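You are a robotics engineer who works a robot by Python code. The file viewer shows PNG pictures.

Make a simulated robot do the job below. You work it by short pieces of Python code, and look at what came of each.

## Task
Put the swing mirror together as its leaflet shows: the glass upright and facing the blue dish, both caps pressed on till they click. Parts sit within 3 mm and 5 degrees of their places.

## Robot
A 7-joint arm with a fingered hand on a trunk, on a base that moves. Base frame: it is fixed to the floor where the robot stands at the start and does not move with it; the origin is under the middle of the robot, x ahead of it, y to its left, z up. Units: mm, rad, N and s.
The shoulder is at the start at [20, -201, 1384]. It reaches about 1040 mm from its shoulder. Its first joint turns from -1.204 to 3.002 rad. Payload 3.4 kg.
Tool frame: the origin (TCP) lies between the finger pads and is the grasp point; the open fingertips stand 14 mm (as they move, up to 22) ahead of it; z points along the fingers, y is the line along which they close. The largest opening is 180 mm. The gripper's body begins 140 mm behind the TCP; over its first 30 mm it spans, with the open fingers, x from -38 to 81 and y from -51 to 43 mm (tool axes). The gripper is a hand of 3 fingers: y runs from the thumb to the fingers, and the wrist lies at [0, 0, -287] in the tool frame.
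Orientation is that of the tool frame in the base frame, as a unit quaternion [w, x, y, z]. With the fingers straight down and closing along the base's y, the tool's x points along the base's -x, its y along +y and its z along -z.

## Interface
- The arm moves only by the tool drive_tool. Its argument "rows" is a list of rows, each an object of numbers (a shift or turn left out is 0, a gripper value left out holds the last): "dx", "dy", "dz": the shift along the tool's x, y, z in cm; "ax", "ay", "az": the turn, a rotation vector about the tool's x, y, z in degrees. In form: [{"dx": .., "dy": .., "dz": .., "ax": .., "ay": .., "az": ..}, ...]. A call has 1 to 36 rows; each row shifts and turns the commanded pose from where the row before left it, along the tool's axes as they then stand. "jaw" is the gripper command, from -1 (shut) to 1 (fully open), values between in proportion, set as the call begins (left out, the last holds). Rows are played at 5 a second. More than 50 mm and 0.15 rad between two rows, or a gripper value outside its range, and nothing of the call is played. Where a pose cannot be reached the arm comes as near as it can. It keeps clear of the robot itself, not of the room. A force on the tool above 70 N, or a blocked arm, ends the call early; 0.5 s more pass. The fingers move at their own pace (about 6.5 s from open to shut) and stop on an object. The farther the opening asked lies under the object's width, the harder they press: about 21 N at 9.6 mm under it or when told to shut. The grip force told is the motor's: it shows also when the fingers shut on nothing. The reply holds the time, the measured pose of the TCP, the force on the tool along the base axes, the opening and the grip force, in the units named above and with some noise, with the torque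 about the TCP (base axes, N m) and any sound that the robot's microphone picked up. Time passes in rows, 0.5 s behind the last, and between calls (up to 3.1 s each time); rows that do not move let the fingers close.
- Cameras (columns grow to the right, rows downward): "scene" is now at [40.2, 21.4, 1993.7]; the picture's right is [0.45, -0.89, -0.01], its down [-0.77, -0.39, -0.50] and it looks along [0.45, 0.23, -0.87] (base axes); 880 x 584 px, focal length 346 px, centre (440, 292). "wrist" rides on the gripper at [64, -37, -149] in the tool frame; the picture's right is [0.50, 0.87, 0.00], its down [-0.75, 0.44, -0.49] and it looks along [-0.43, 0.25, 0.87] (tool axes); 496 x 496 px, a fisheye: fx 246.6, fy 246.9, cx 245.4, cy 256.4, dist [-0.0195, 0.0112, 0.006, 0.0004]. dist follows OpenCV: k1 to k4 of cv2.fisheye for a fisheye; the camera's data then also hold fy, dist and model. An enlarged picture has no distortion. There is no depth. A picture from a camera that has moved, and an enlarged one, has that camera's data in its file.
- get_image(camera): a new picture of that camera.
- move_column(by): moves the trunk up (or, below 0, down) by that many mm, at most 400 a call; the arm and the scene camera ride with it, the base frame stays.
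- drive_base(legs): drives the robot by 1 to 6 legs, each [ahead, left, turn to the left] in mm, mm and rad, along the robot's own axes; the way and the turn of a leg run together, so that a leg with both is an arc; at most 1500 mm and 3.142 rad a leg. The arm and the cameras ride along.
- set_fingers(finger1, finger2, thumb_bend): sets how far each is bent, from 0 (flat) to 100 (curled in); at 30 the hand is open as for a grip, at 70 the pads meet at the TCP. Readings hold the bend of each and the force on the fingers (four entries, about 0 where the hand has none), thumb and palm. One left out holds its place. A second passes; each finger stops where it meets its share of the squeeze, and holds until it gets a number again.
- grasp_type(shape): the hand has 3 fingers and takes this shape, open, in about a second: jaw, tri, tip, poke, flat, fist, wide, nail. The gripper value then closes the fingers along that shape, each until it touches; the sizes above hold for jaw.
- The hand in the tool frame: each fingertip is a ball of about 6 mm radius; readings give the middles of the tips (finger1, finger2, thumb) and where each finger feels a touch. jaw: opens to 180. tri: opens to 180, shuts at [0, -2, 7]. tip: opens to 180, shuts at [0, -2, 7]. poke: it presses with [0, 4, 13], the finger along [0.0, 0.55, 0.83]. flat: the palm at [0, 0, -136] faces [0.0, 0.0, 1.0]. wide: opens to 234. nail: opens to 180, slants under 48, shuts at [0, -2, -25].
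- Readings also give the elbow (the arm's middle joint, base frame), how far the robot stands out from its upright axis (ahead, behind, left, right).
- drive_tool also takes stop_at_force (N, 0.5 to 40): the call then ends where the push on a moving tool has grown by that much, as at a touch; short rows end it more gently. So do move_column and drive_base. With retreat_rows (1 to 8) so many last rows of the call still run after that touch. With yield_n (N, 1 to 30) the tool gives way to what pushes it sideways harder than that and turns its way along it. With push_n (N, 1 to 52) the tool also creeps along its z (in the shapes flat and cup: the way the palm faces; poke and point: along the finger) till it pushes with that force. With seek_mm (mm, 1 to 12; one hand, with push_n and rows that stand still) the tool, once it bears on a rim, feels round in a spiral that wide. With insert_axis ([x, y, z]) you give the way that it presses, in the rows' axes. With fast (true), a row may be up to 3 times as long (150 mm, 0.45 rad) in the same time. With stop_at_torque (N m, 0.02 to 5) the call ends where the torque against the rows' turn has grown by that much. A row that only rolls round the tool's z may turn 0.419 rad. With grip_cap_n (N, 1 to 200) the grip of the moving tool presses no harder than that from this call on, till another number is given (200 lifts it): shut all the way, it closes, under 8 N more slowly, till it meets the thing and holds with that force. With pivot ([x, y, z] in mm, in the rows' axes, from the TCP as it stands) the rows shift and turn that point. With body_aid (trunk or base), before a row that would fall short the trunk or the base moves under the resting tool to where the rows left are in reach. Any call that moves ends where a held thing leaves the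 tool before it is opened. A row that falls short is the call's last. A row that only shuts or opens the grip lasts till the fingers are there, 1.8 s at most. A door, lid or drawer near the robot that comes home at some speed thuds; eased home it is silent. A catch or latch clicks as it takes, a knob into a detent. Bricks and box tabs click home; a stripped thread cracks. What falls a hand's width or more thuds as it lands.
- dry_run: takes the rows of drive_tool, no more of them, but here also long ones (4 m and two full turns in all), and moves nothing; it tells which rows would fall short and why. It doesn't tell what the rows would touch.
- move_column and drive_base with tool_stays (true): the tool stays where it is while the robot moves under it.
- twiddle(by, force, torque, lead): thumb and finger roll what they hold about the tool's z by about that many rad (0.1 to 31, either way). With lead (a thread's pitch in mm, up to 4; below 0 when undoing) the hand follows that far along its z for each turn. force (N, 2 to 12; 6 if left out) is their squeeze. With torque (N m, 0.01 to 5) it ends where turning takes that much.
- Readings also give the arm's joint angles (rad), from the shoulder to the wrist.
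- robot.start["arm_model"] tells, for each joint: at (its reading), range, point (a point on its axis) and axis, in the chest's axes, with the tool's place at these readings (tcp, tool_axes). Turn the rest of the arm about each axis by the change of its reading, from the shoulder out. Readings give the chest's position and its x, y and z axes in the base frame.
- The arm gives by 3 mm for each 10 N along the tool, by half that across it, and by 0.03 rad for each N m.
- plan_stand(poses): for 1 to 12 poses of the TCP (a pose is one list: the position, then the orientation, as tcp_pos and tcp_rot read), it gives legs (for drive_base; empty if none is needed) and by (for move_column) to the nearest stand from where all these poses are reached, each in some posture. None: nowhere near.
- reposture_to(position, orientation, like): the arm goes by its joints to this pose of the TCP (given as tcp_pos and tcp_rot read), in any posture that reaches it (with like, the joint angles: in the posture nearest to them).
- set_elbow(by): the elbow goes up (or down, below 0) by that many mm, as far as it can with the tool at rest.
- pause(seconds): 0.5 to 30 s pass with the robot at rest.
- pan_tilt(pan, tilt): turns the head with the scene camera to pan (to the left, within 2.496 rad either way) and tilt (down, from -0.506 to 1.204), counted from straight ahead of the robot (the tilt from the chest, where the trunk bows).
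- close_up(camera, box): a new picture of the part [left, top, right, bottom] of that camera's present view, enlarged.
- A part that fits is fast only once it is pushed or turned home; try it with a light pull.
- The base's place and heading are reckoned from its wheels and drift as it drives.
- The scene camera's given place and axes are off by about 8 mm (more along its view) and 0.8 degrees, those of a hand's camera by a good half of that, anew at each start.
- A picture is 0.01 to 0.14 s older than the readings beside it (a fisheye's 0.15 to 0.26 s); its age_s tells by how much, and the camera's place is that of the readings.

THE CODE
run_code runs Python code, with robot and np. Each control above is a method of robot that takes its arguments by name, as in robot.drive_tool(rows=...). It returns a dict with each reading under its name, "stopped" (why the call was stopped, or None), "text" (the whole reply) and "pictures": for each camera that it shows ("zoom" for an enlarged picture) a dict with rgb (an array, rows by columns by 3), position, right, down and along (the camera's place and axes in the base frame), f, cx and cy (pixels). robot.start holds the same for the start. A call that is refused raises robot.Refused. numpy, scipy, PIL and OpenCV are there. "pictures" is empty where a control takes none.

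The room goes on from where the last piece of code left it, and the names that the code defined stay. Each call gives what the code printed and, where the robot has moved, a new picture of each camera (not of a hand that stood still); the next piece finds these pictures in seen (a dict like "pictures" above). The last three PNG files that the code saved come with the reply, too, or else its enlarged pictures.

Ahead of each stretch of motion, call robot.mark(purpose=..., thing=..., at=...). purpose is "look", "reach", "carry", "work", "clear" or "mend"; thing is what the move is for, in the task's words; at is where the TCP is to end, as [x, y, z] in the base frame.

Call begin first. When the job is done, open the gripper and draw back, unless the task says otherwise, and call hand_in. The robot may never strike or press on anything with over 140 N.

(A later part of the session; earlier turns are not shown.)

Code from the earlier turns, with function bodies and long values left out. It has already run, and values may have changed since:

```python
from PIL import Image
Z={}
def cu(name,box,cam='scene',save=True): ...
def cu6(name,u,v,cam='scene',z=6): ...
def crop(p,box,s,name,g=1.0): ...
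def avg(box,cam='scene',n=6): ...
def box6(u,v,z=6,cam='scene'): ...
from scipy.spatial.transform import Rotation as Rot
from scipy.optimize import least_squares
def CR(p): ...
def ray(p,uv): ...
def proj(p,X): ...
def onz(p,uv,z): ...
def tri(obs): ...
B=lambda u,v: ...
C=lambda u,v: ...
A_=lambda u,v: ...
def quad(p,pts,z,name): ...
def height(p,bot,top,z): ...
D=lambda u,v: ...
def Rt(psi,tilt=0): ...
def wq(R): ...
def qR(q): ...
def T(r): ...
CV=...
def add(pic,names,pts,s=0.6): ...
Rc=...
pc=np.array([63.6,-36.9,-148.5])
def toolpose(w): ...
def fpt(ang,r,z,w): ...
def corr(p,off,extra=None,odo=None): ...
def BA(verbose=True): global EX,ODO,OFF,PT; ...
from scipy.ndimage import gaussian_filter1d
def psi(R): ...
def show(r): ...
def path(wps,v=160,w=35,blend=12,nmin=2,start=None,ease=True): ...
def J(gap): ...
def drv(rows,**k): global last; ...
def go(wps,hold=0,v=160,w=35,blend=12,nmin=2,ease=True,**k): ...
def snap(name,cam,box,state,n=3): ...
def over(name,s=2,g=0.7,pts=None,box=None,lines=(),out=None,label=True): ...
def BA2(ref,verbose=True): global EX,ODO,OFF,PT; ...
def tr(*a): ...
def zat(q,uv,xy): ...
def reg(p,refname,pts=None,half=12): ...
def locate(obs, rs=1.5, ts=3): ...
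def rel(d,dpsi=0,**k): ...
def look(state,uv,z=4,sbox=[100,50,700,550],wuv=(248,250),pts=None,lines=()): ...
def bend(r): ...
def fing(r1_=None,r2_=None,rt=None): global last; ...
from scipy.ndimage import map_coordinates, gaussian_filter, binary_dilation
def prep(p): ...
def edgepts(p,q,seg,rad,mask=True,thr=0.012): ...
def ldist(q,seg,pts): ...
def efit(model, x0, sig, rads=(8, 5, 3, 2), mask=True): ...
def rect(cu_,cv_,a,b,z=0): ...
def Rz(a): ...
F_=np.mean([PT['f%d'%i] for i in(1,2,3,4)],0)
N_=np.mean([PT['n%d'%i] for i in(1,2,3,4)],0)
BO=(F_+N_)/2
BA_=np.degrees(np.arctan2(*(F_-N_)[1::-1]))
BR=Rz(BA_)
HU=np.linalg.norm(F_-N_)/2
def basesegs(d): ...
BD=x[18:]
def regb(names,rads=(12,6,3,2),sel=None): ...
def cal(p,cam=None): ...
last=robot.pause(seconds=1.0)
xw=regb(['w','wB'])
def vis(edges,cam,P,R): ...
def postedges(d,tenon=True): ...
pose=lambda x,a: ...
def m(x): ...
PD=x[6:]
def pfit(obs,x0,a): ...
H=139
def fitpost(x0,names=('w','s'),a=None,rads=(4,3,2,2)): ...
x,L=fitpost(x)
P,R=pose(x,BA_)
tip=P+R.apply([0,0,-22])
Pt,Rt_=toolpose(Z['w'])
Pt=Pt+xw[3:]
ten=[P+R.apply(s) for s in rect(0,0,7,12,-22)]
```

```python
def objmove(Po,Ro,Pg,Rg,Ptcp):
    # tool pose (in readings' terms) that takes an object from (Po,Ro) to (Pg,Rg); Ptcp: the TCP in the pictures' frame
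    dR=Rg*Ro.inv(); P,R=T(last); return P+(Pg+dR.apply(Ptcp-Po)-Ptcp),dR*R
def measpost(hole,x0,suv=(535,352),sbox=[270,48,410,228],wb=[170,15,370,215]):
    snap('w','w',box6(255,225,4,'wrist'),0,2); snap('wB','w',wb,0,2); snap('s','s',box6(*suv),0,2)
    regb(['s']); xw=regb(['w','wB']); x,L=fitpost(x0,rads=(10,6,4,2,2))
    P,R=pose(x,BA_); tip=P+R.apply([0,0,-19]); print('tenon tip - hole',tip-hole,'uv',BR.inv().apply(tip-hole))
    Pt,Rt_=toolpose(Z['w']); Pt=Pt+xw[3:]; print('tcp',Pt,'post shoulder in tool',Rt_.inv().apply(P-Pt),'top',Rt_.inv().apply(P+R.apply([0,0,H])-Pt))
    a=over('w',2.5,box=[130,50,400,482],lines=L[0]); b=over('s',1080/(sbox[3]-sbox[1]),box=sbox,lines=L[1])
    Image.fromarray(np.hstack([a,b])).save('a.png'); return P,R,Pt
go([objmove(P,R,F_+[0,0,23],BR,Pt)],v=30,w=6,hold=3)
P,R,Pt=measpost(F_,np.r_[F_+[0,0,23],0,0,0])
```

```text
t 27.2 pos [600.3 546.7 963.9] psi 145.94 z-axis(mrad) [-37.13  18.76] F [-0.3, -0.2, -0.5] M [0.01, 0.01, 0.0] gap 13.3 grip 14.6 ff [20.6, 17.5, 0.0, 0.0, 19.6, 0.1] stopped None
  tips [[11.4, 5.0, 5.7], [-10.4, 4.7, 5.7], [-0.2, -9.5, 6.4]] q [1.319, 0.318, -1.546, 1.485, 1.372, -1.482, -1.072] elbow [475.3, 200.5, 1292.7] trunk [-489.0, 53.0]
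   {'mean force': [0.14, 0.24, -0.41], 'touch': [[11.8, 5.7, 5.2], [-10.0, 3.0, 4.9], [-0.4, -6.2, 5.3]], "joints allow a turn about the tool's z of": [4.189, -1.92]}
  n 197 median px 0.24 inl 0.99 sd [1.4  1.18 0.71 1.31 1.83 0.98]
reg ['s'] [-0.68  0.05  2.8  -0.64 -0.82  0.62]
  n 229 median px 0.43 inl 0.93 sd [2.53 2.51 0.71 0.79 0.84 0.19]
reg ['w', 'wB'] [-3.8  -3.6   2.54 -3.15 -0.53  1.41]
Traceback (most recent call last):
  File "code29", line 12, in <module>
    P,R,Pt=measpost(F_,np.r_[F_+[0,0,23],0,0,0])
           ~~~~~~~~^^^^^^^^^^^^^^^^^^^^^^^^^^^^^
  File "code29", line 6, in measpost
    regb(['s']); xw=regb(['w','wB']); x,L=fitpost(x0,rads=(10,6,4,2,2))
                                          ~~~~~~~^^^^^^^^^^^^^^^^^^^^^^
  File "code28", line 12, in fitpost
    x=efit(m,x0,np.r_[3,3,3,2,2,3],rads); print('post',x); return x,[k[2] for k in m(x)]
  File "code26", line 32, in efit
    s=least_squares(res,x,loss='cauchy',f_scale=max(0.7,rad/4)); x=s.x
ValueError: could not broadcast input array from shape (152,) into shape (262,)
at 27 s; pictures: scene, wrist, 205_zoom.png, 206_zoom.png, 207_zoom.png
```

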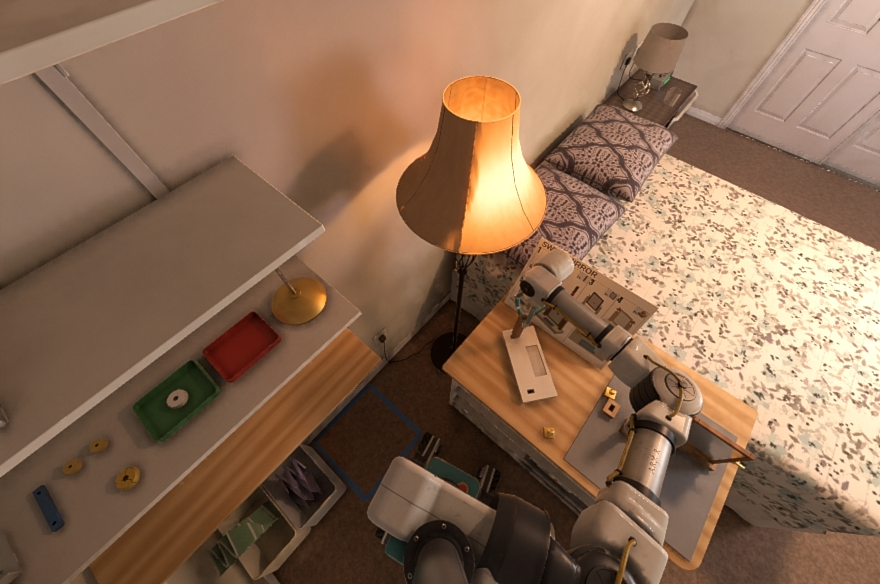

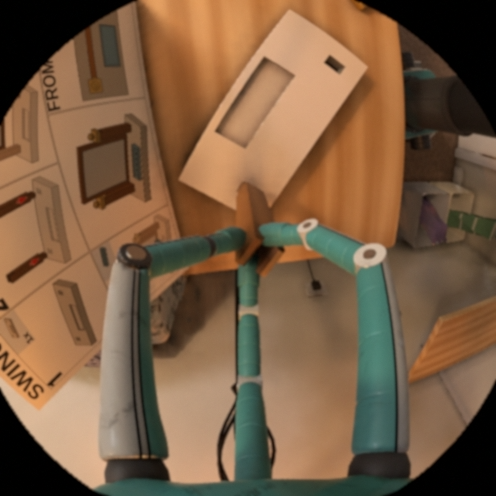

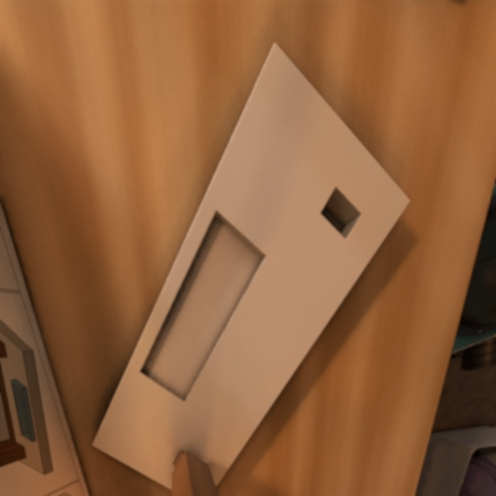

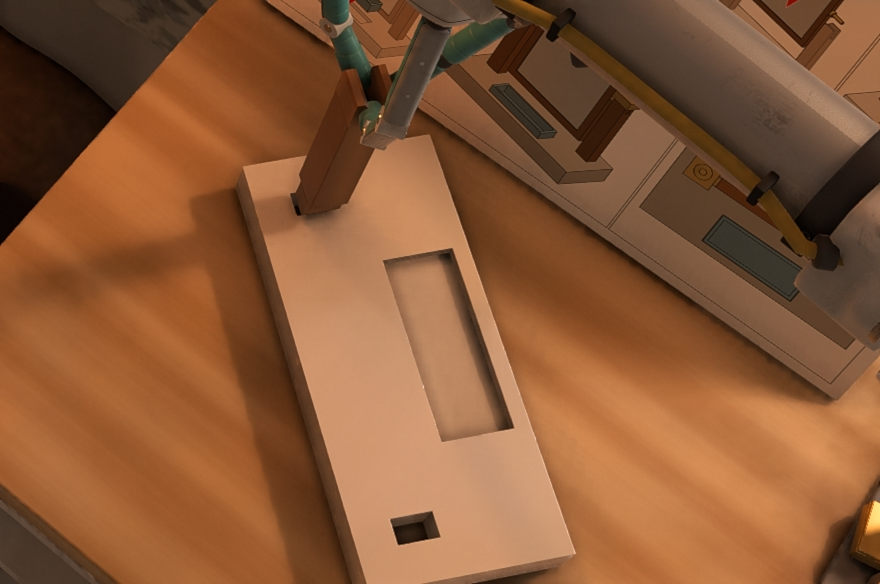

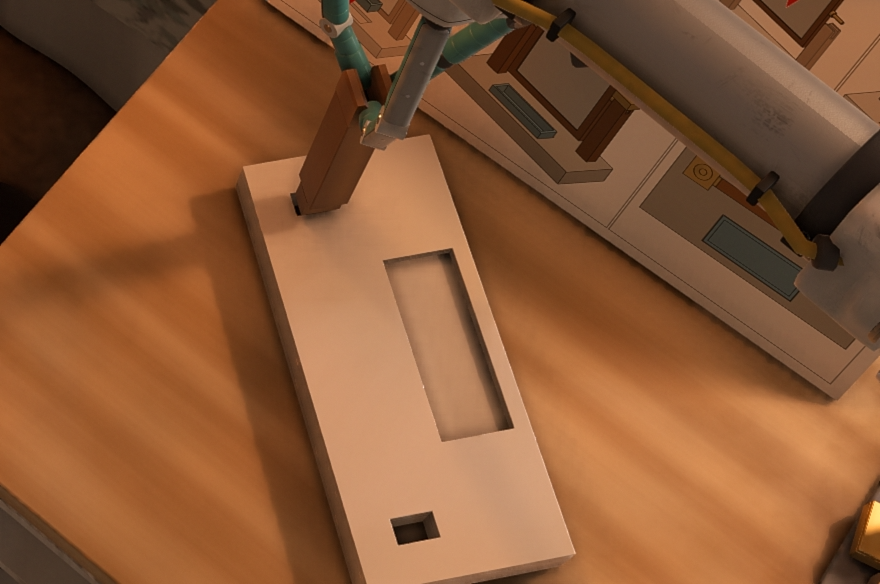

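```python
def visloc(edges,cam,P,R): return [R.inv().apply(s-P) for s in vis(edges,cam,P,R)]
def fitobj(edges,x0,names=('w','s'),a=None,rads=(4,3,2,2),sig=np.r_[3,3,3,2,2,3],mask=True):
    a=BA_ if a is None else a
    loc={n:visloc(edges,cal(Z[n]),*pose(x0,a)) for n in names}
    def m(x):
        P,R=pose(x,a); return [(Z[n],cal(Z[n]),[P+R.apply(s) for s in loc[n]]) for n in names]
    x=efit(m,x0,sig,rads,mask); print('obj',x); return x,[k[2] for k in m(x)]
def fitpost(x0,names=('w','s'),a=None,rads=(4,3,2,2)): return fitobj(postedges(PD),x0,names,a,rads)
P,R,Pt=measpost(F_,np.r_[F_+[1,-2,23],0,0,0])
```

```text
n 196 median px 0.21 inl 0.99 sd [1.37 1.18 0.72 1.31 1.79 0.99]
reg ['s'] [-0.63 -0.02  2.85 -0.74 -0.91  0.62]
  n 232 median px 0.40 inl 0.93 sd [2.56 2.47 0.7  0.77 0.85 0.19]
reg ['w', 'wB'] [-3.69 -3.97  2.55 -3.28 -0.58  1.4 ]
  n 169 median px 0.48 inl 0.83 sd [0.1  0.09 0.2  0.06 0.05 0.17]
obj [590.46 547.9  836.01   0.08   1.75  -0.51]
tenon tip - hole [-2.74 -1.61  3.42] uv [-2.89  1.31  3.42]
tcp [597.69 547.09 966.9 ] post shoulder in tool [  2.92   0.83 131.06] top [ 1.2   3.16 -7.91]
at 27 s; pictures: a.png
```

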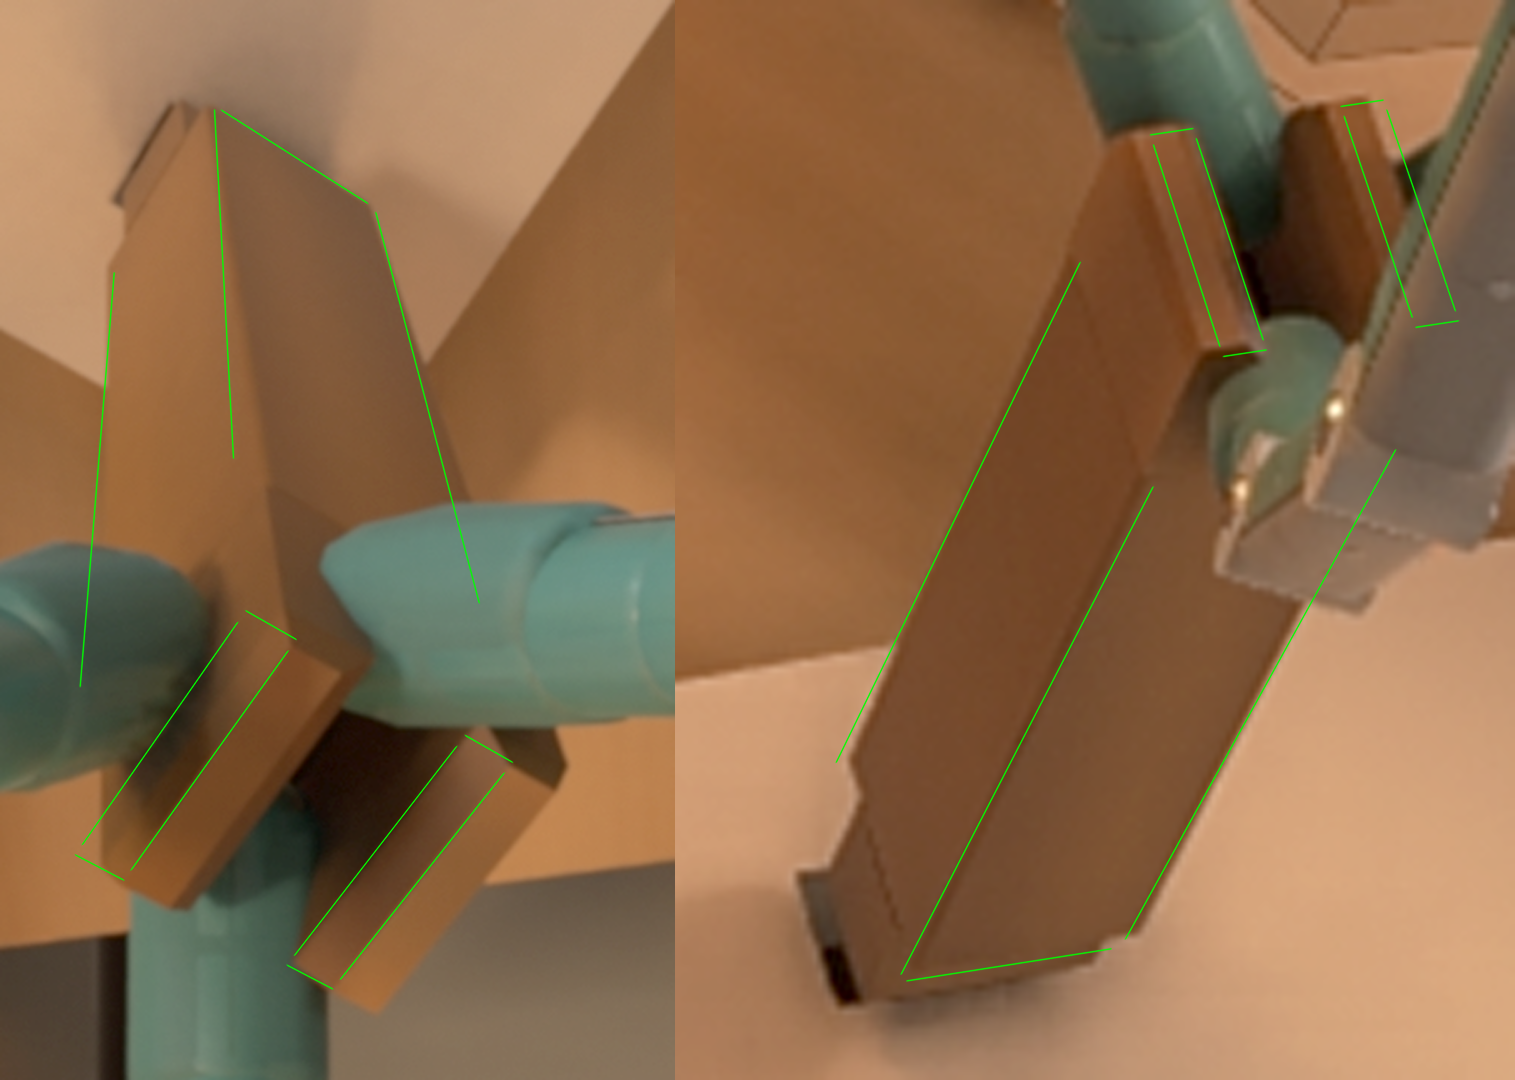

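```python
x=pfit([('s',(-11.6,11.6,0),(915-675,966)),('w',(-11.6,11.6,0),(373,205)),('w',(-11.6,-11.6,0),(210,107)),('s',(11.6,11.6,0),(849-675,762)),('s',(11.25,11,H),(1133-675,130)),('w',(11.25,11,H),(378,1014)),('s',(-11.25,11,H),(1203-675,350)),('w',(-11.25,11,H),(559,789)),('w',(11.25,-11,H),(124,890))],np.r_[F_+[0,0,23],0,0,0],BA_)
x,L=fitpost(x)
def truetool(n='w'):
    q=cal(Z[n]); M=CR(q)@Rot.from_rotvec(OFF['w'][:3]/1000).as_matrix().T; pos=q['position']-M@OFF['w'][3:]
    R=Rot.from_matrix(M@Rc.T); return pos-R.apply(pc),R
def inhand(P,R):
    Pt,Rt_=truetool(); return Rt_.inv().apply(P-Pt),Rt_.inv()*R
def fromhand(ih,a):
    Pt,Rt_=truetool(); P=Pt+Rt_.apply(ih[0]); R=Rt_*ih[1]; v=np.degrees((R*Rz(-a)).as_rotvec()); return np.r_[P,v]
P,R=pose(x,BA_); IH=inhand(P,R); print(IH[0],IH[0]+IH[1].apply([0,0,H]),truetool()[0]); Pt=truetool()[0]
tip=P+R.apply([0,0,-19]); print(tip-F_,BR.inv().apply(tip-F_))
Image.fromarray(np.hstack([over('w',2.5,box=[130,50,400,482],lines=L[0]),over('s',6,box=[270,48,410,228],lines=L[1])])).save('a.png')
```

```text
pfit [591.06 547.13 838.98  -0.61   0.28  -0.12] [-0.43  1.45 -0.35  0.62 -0.41 -0.61 -0.52 -0.06 -0.89  1.19  0.29  1.48 -0.16  1.63  1.07 -0.37 -2.13 -0.3 ]
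  n 222 median px 0.47 inl 0.96 sd [0.06 0.09 0.17 0.05 0.03 0.14]
obj [591.32 546.72 838.86  -0.87   0.27  -0.28]
[  3.07   0.9  127.87] [  1.55   6.75 -11.  ] [598.07 546.54 966.59]
[-1.39 -3.11  6.27] [-3.34 -0.66  6.27]
at 27 s; pictures: a.png
```

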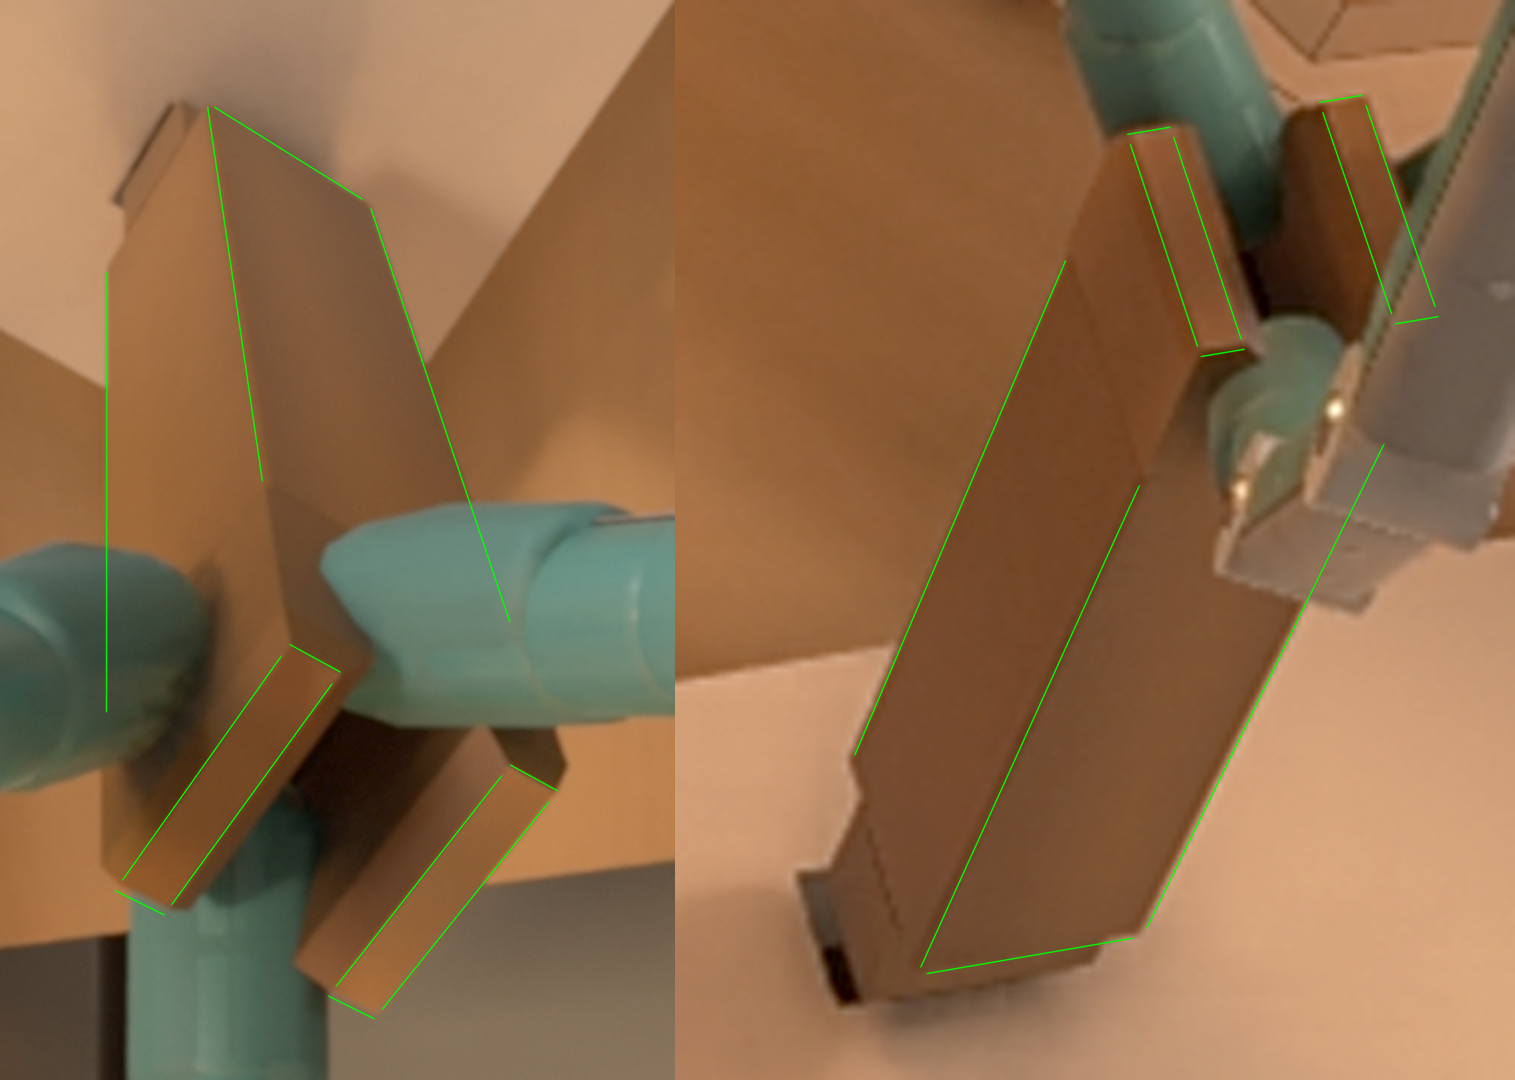

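```python
def measpost(hole,suv=(535,352),sbox=[270,48,410,228],wb=[170,15,370,215],reg=True):
    global IH
    snap('w','w',box6(255,225,4,'wrist'),0,2); snap('wB','w',wb,0,2); snap('s','s',box6(*suv),0,2)
    regb(['s']); xw=regb(['w','wB']); x,L=fitpost(fromhand(IH,BA_),rads=(8,5,3,2,2))
    P,R=pose(x,BA_); tip=P+R.apply([0,0,-19]); print('tenon tip - hole',tip-hole,'uv',BR.inv().apply(tip-hole))
    IH=inhand(P,R); Pt,Rt_=truetool(); print('tcp',Pt,Rt_.apply([0,0,1000])[:2],'in hand',IH[0],IH[0]+IH[1].apply([0,0,H]))
    a=over('w',2.5,box=[130,50,400,482],lines=L[0]); b=over('s',1080/(sbox[3]-sbox[1]),box=sbox,lines=L[1])
    Image.fromarray(np.hstack([a,b])).save('a.png'); return P,R,Pt
rel([1.2,3.0,-3.5],v=15,ease=False,hold=4)
P,R,Pt=measpost(F_)
```

```text
t 28.4 pos [600.7 548.3 962.8] psi 145.94 z-axis(mrad) [-37.13  18.76] F [-0.1, -0.2, -0.6] M [0.0, 0.02, 0.01] gap 13.3 grip 14.1 ff [20.7, 17.6, 0.0, 0.0, 19.6, 0.0] stopped None
  tips [[11.4, 5.0, 5.7], [-10.4, 4.7, 5.7], [-0.2, -9.5, 6.4]] q [1.316, 0.311, -1.548, 1.475, 1.368, -1.478, -1.075] elbow [473.8, 202.0, 1288.0] trunk [-489.0, 53.0]
   {'mean force': [0.0, 0.18, -0.48], 'touch': [[12.2, 4.9, 4.8], [-10.3, 3.0, 4.9], [-0.2, -5.6, 6.4]], "joints allow a turn about the tool's z of": [4.189, -1.92]}
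  n 199 median px 0.24 inl 0.99 sd [1.27 1.18 0.71 1.31 1.66 0.99]
reg ['s'] [-0.44  0.08  2.58 -0.61 -1.07  0.66]
  n 230 median px 0.37 inl 0.88 sd [2.58 2.57 0.91 0.81 0.85 0.2 ]
reg ['w', 'wB'] [-2.27 -4.85  2.72 -1.41 -0.49  1.59]
  n 223 median px 0.46 inl 0.96 sd [0.06 0.08 0.15 0.04 0.03 0.14]
obj [592.63 548.69 835.79  -0.91   0.25  -0.22]
tenon tip - hole [-0.07 -1.15  3.2 ] uv [-0.98 -0.61  3.2 ]
tcp [599.32 548.5  963.67] [-33.42  17.14] in hand [  3.02   0.88 128.02] [  1.47   6.8  -10.85]
at 28 s; pictures: scene, wrist, a.png
```

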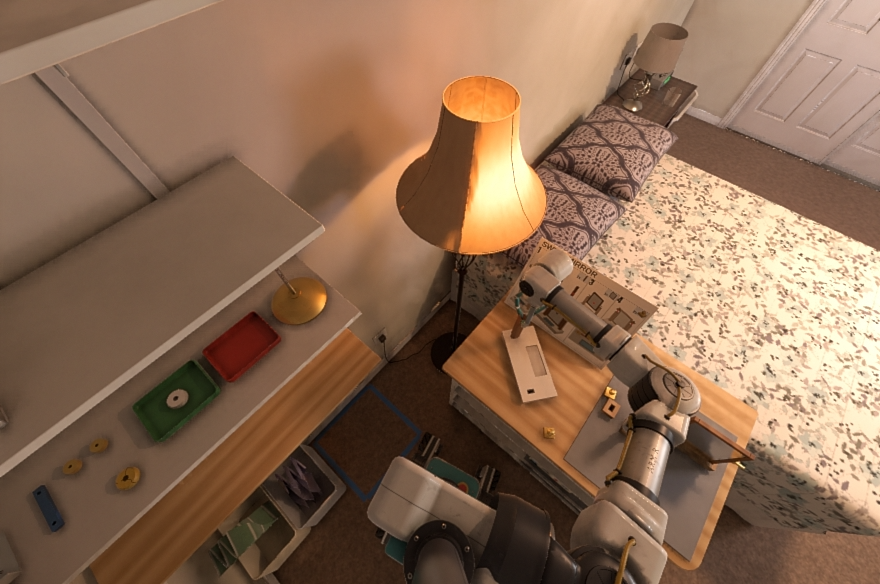

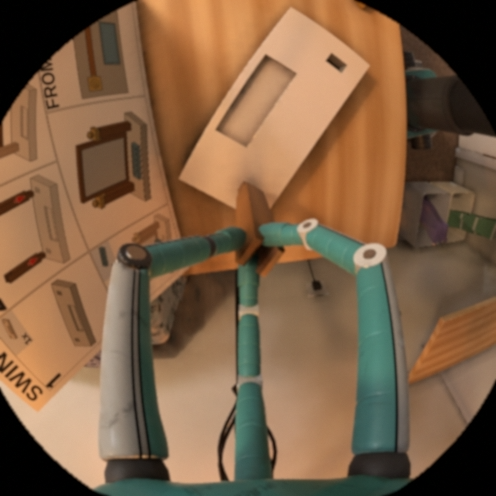

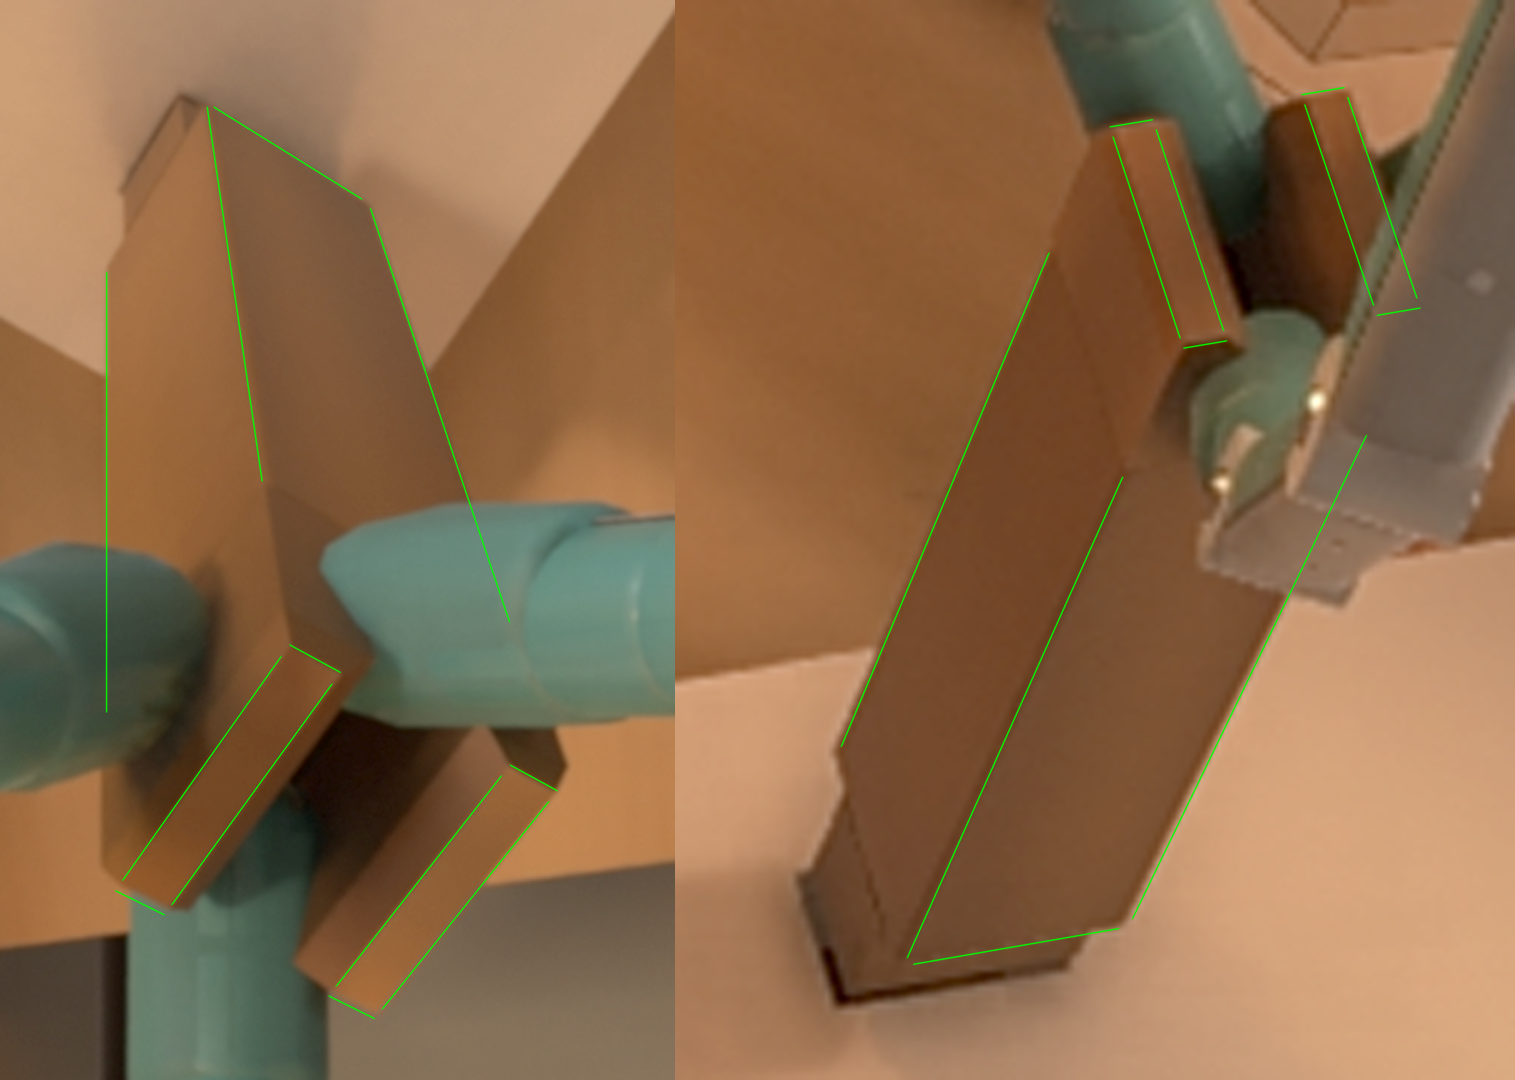

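```python
Pn,Rn=T(last)
go([(Pn+[0,0.7,-1.5],None),(Pn+[0,0.7,-9],None),(Pn+[-0.4,-1.0,-18],None),(Pn+[-0.4,-1.0,-26],None)],v=14,blend=1,ease=False,stop_at_force=10)
P,R,Pt=measpost(F_)
```

```text
t 31.3 pos [599.7 548.6 940.1] psi 145.94 z-axis(mrad) [-37.13  18.76] F [-0.7, 0.3, 2.3] M [0.02, 0.06, 0.01] gap 14.2 grip 20.9 ff [27.1, 21.6, 0.1, 0.0, 25.8, 0.1] stopped stopped in row 10: the force on the tool changed by as much as was asked; the commanded pose now lies on the row's line, as far along as the tool got
  tips [[11.4, 5.2, 5.0], [-8.7, 4.7, 6.7], [-0.2, -9.5, 6.4]] q [1.286, 0.302, -1.557, 1.445, 1.344, -1.452, -1.091] elbow [474.1, 207.9, 1276.3] trunk [-490.0, 53.0]
   {'touch': [[11.7, 5.1, 7.1], [-9.3, 2.9, 4.8], [-0.1, -6.2, 5.7]], "joints allow a turn about the tool's z of": [4.887, -1.92], 'stopped in row 10': "the force on the tool changed by as much as was asked; the commanded pose now lies on the row's line, as far along as the tool got"}
  n 194 median px 0.19 inl 1.00 sd [1.76 1.16 0.75 1.29 2.27 1.  ]
reg ['s'] [-1.12  0.07  2.54 -0.47 -0.43  0.31]
  n 222 median px 0.37 inl 0.93 sd [1.61 2.18 0.74 0.64 0.51 0.16]
reg ['w', 'wB'] [-0.8  -2.49  1.21 -0.66  0.11  1.37]
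  n 225 median px 0.25 inl 0.94 sd [0.06 0.12 0.12 0.06 0.03 0.12]
obj [592.82 548.82 814.23  -0.86   0.57  -0.26]
tenon tip - hole [  0.01  -1.   -18.36] uv [ -0.81  -0.59 -18.36]
tcp [600.38 548.06 942.44] [-37.72  19.58] in hand [  2.98   1.27 128.4 ] [  1.15   7.16 -10.47]
at 31 s; pictures: scene, wrist, a.png
```

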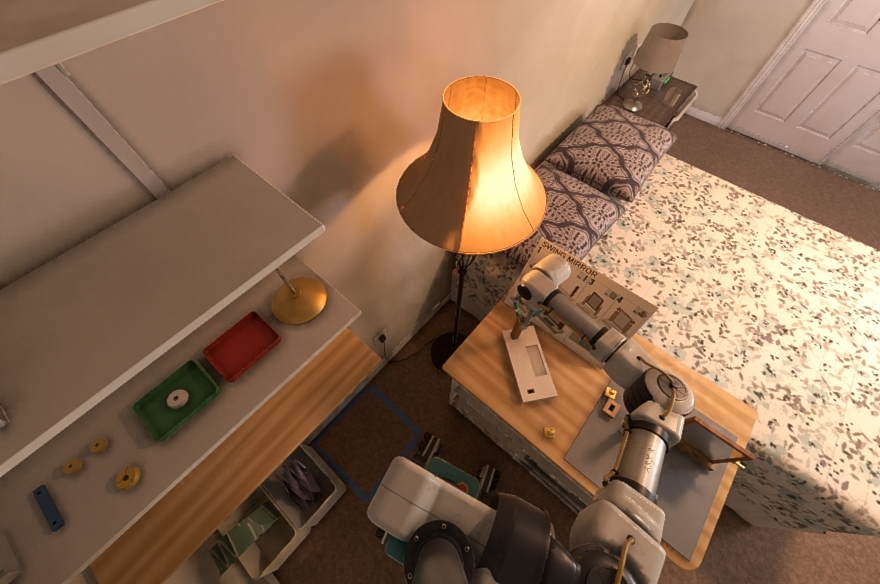

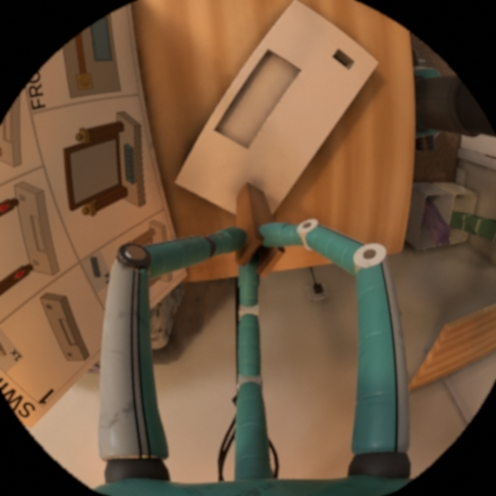

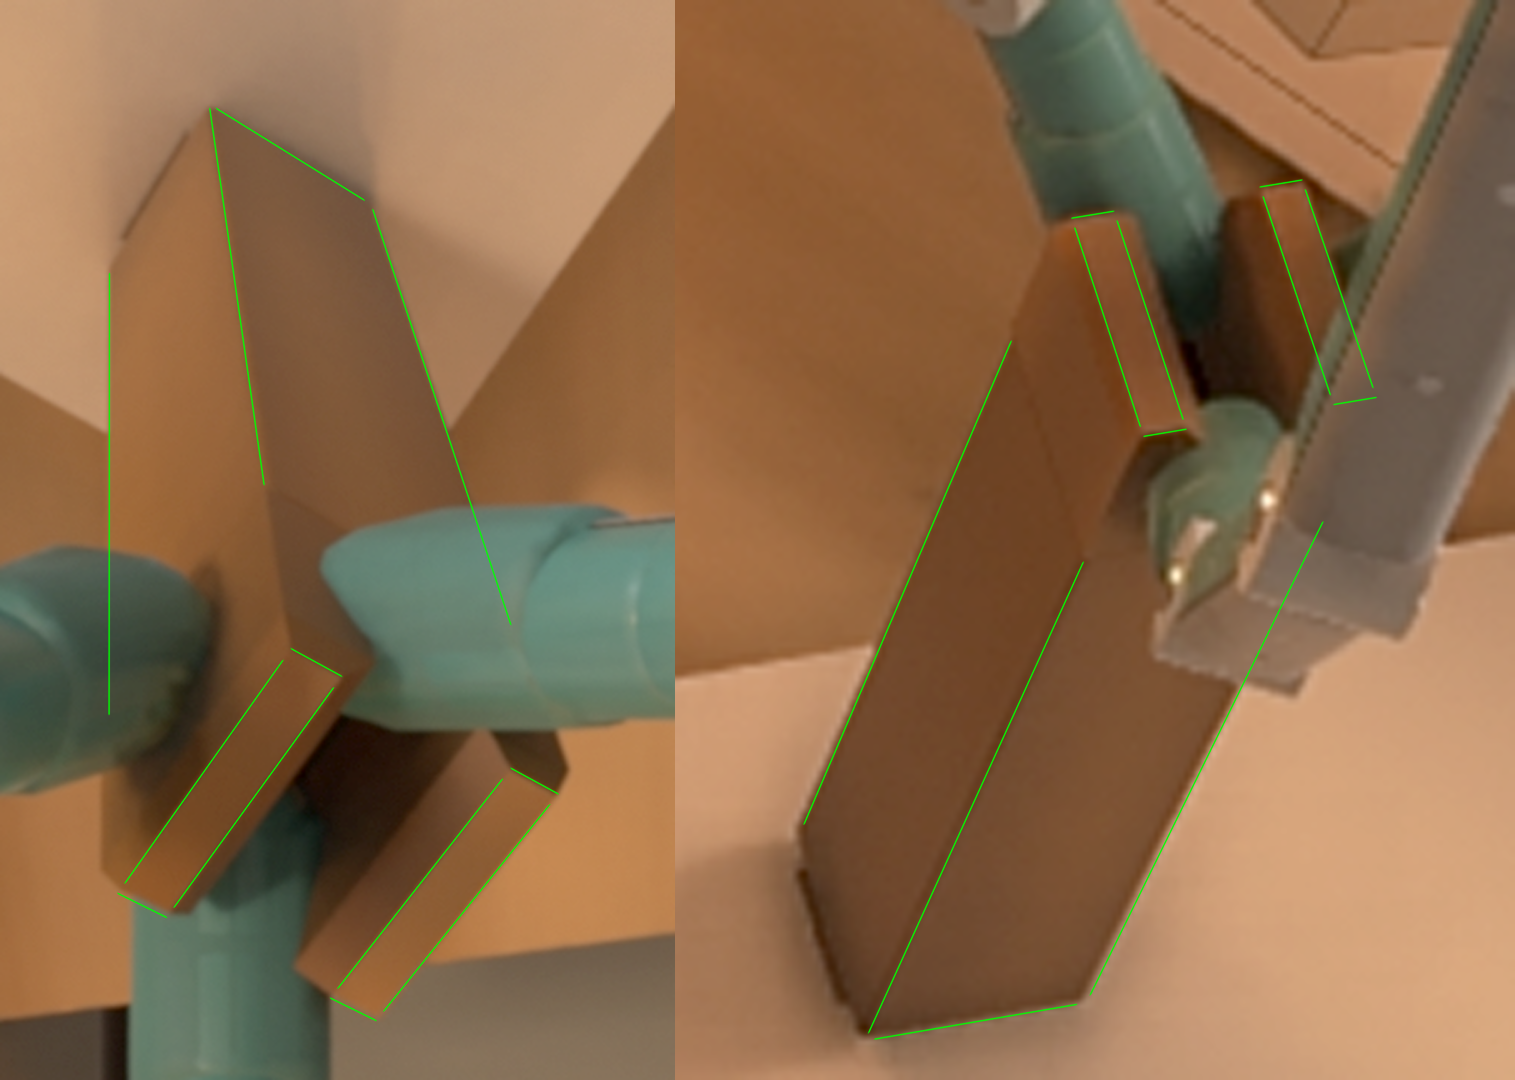

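```python
robot.mark(purpose='clear',thing='first post',at=[602,547,985])
drv([{'dy':-0.03},{'dy':-0.1},{'dy':-0.1},{'dy':-0.05},{'dz':0},{'dz':0}],jaw=J(44))
if last['finger_gap']>38 and max(last['finger forces'])<1:
    Pn,Rn=T(last)
    robot.mark(purpose='reach',thing='second post',at=[617,88,940])
    go([(Pn+[0,0,55],Rt(146)),([616.8,88.0,1000],Rt(183.3)),([616.8,88.0,962],None)],v=130,blend=7)
    go([([616.8,88.0,939.5],Rt(183.3))],v=50,hold=2,ease=False)
    snap('w','w',box6(255,225,4,'wrist'),0,2); snap('s','s',box6(655,415),0,2); snap('sb','s',box6(535,352),0,2)
    over('w',2.5,pts=PT,out='a'); over('s',2.5,pts=PT,box=[100,100,600,500],out='b')
    regb(['sb']); x,L=fitpost(np.r_[F_,0,0,0],names=('sb',)); over('sb',4,box=[200,30,500,280],lines=L[0],out='c')
```

```text
t 34.0 pos [603.4 547.1 940.1] psi 145.94 z-axis(mrad) [-37.13  18.76] F [-0.5, 0.0, -0.1] M [0.02, 0.0, 0.0] gap 44.3 grip 0.1 ff [0.0, 0.1, 0.0, 0.0, 0.0, 0.1] stopped None
  tips [[25.0, 14.4, 7.2], [-24.8, 14.3, 7.4], [1.0, -27.9, 5.9]] q [1.286, 0.305, -1.557, 1.447, 1.344, -1.452, -1.093] elbow [469.5, 206.4, 1280.1] trunk [-490.0, 53.0]
   {'mean force': [-0.36, -0.04, -0.28], "joints allow a turn about the tool's z of": [4.887, -1.92]}
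t 39.2 pos [611.7  88.3 963. ] psi -176.76 z-axis(mrad) [-2.91  2.75] F [0.4, -0.1, 0.2] M [-0.01, 0.01, 0.0] gap 44.3 grip 0.0 ff [0.1, 0.1, 0.0, 0.0, 0.1, 0.1] stopped None
  tips [[25.0, 14.4, 7.2], [-24.8, 14.3, 7.4], [1.0, -27.9, 5.9]] q [1.299, 1.306, -1.595, 1.937, 1.395, -1.33, -2.238] elbow [333.4, -129.3, 1344.2] trunk [-490.0, 53.0]
   {"joints allow a turn about the tool's z of": [5.236, -0.698]}
t 40.2 pos [618.4  88.3 938.7] psi -176.92 z-axis(mrad) [-2.9   2.75] F [-0.1, -0.1, 0.7] M [0.01, 0.0, 0.01] gap 44.3 grip 0.0 ff [0.0, 0.0, 0.0, 0.0, 0.0, 0.0] stopped None
  tips [[25.0, 14.4, 7.2], [-24.8, 14.3, 7.4], [1.0, -27.9, 5.9]] q [1.26, 1.278, -1.607, 1.894, 1.372, -1.286, -2.246] elbow [335.7, -123.8, 1336.0] trunk [-490.0, 53.0]
   {'mean force': [0.18, 0.09, -0.01], "joints allow a turn about the tool's z of": [5.236, -0.698]}
  n 198 median px 0.22 inl 0.99 sd [1.37 1.17 0.72 1.29 1.76 0.99]
reg ['sb'] [-0.63  0.03  2.45 -0.46 -0.71  0.57]
  n 85 median px 0.23 inl 1.00 sd [1.3  0.37 2.88 0.09 0.18 0.39]
obj [592.56 549.48 813.68  -0.     0.11   2.77]
at 40 s; pictures: scene, wrist, a.png, b.png, c.png
```

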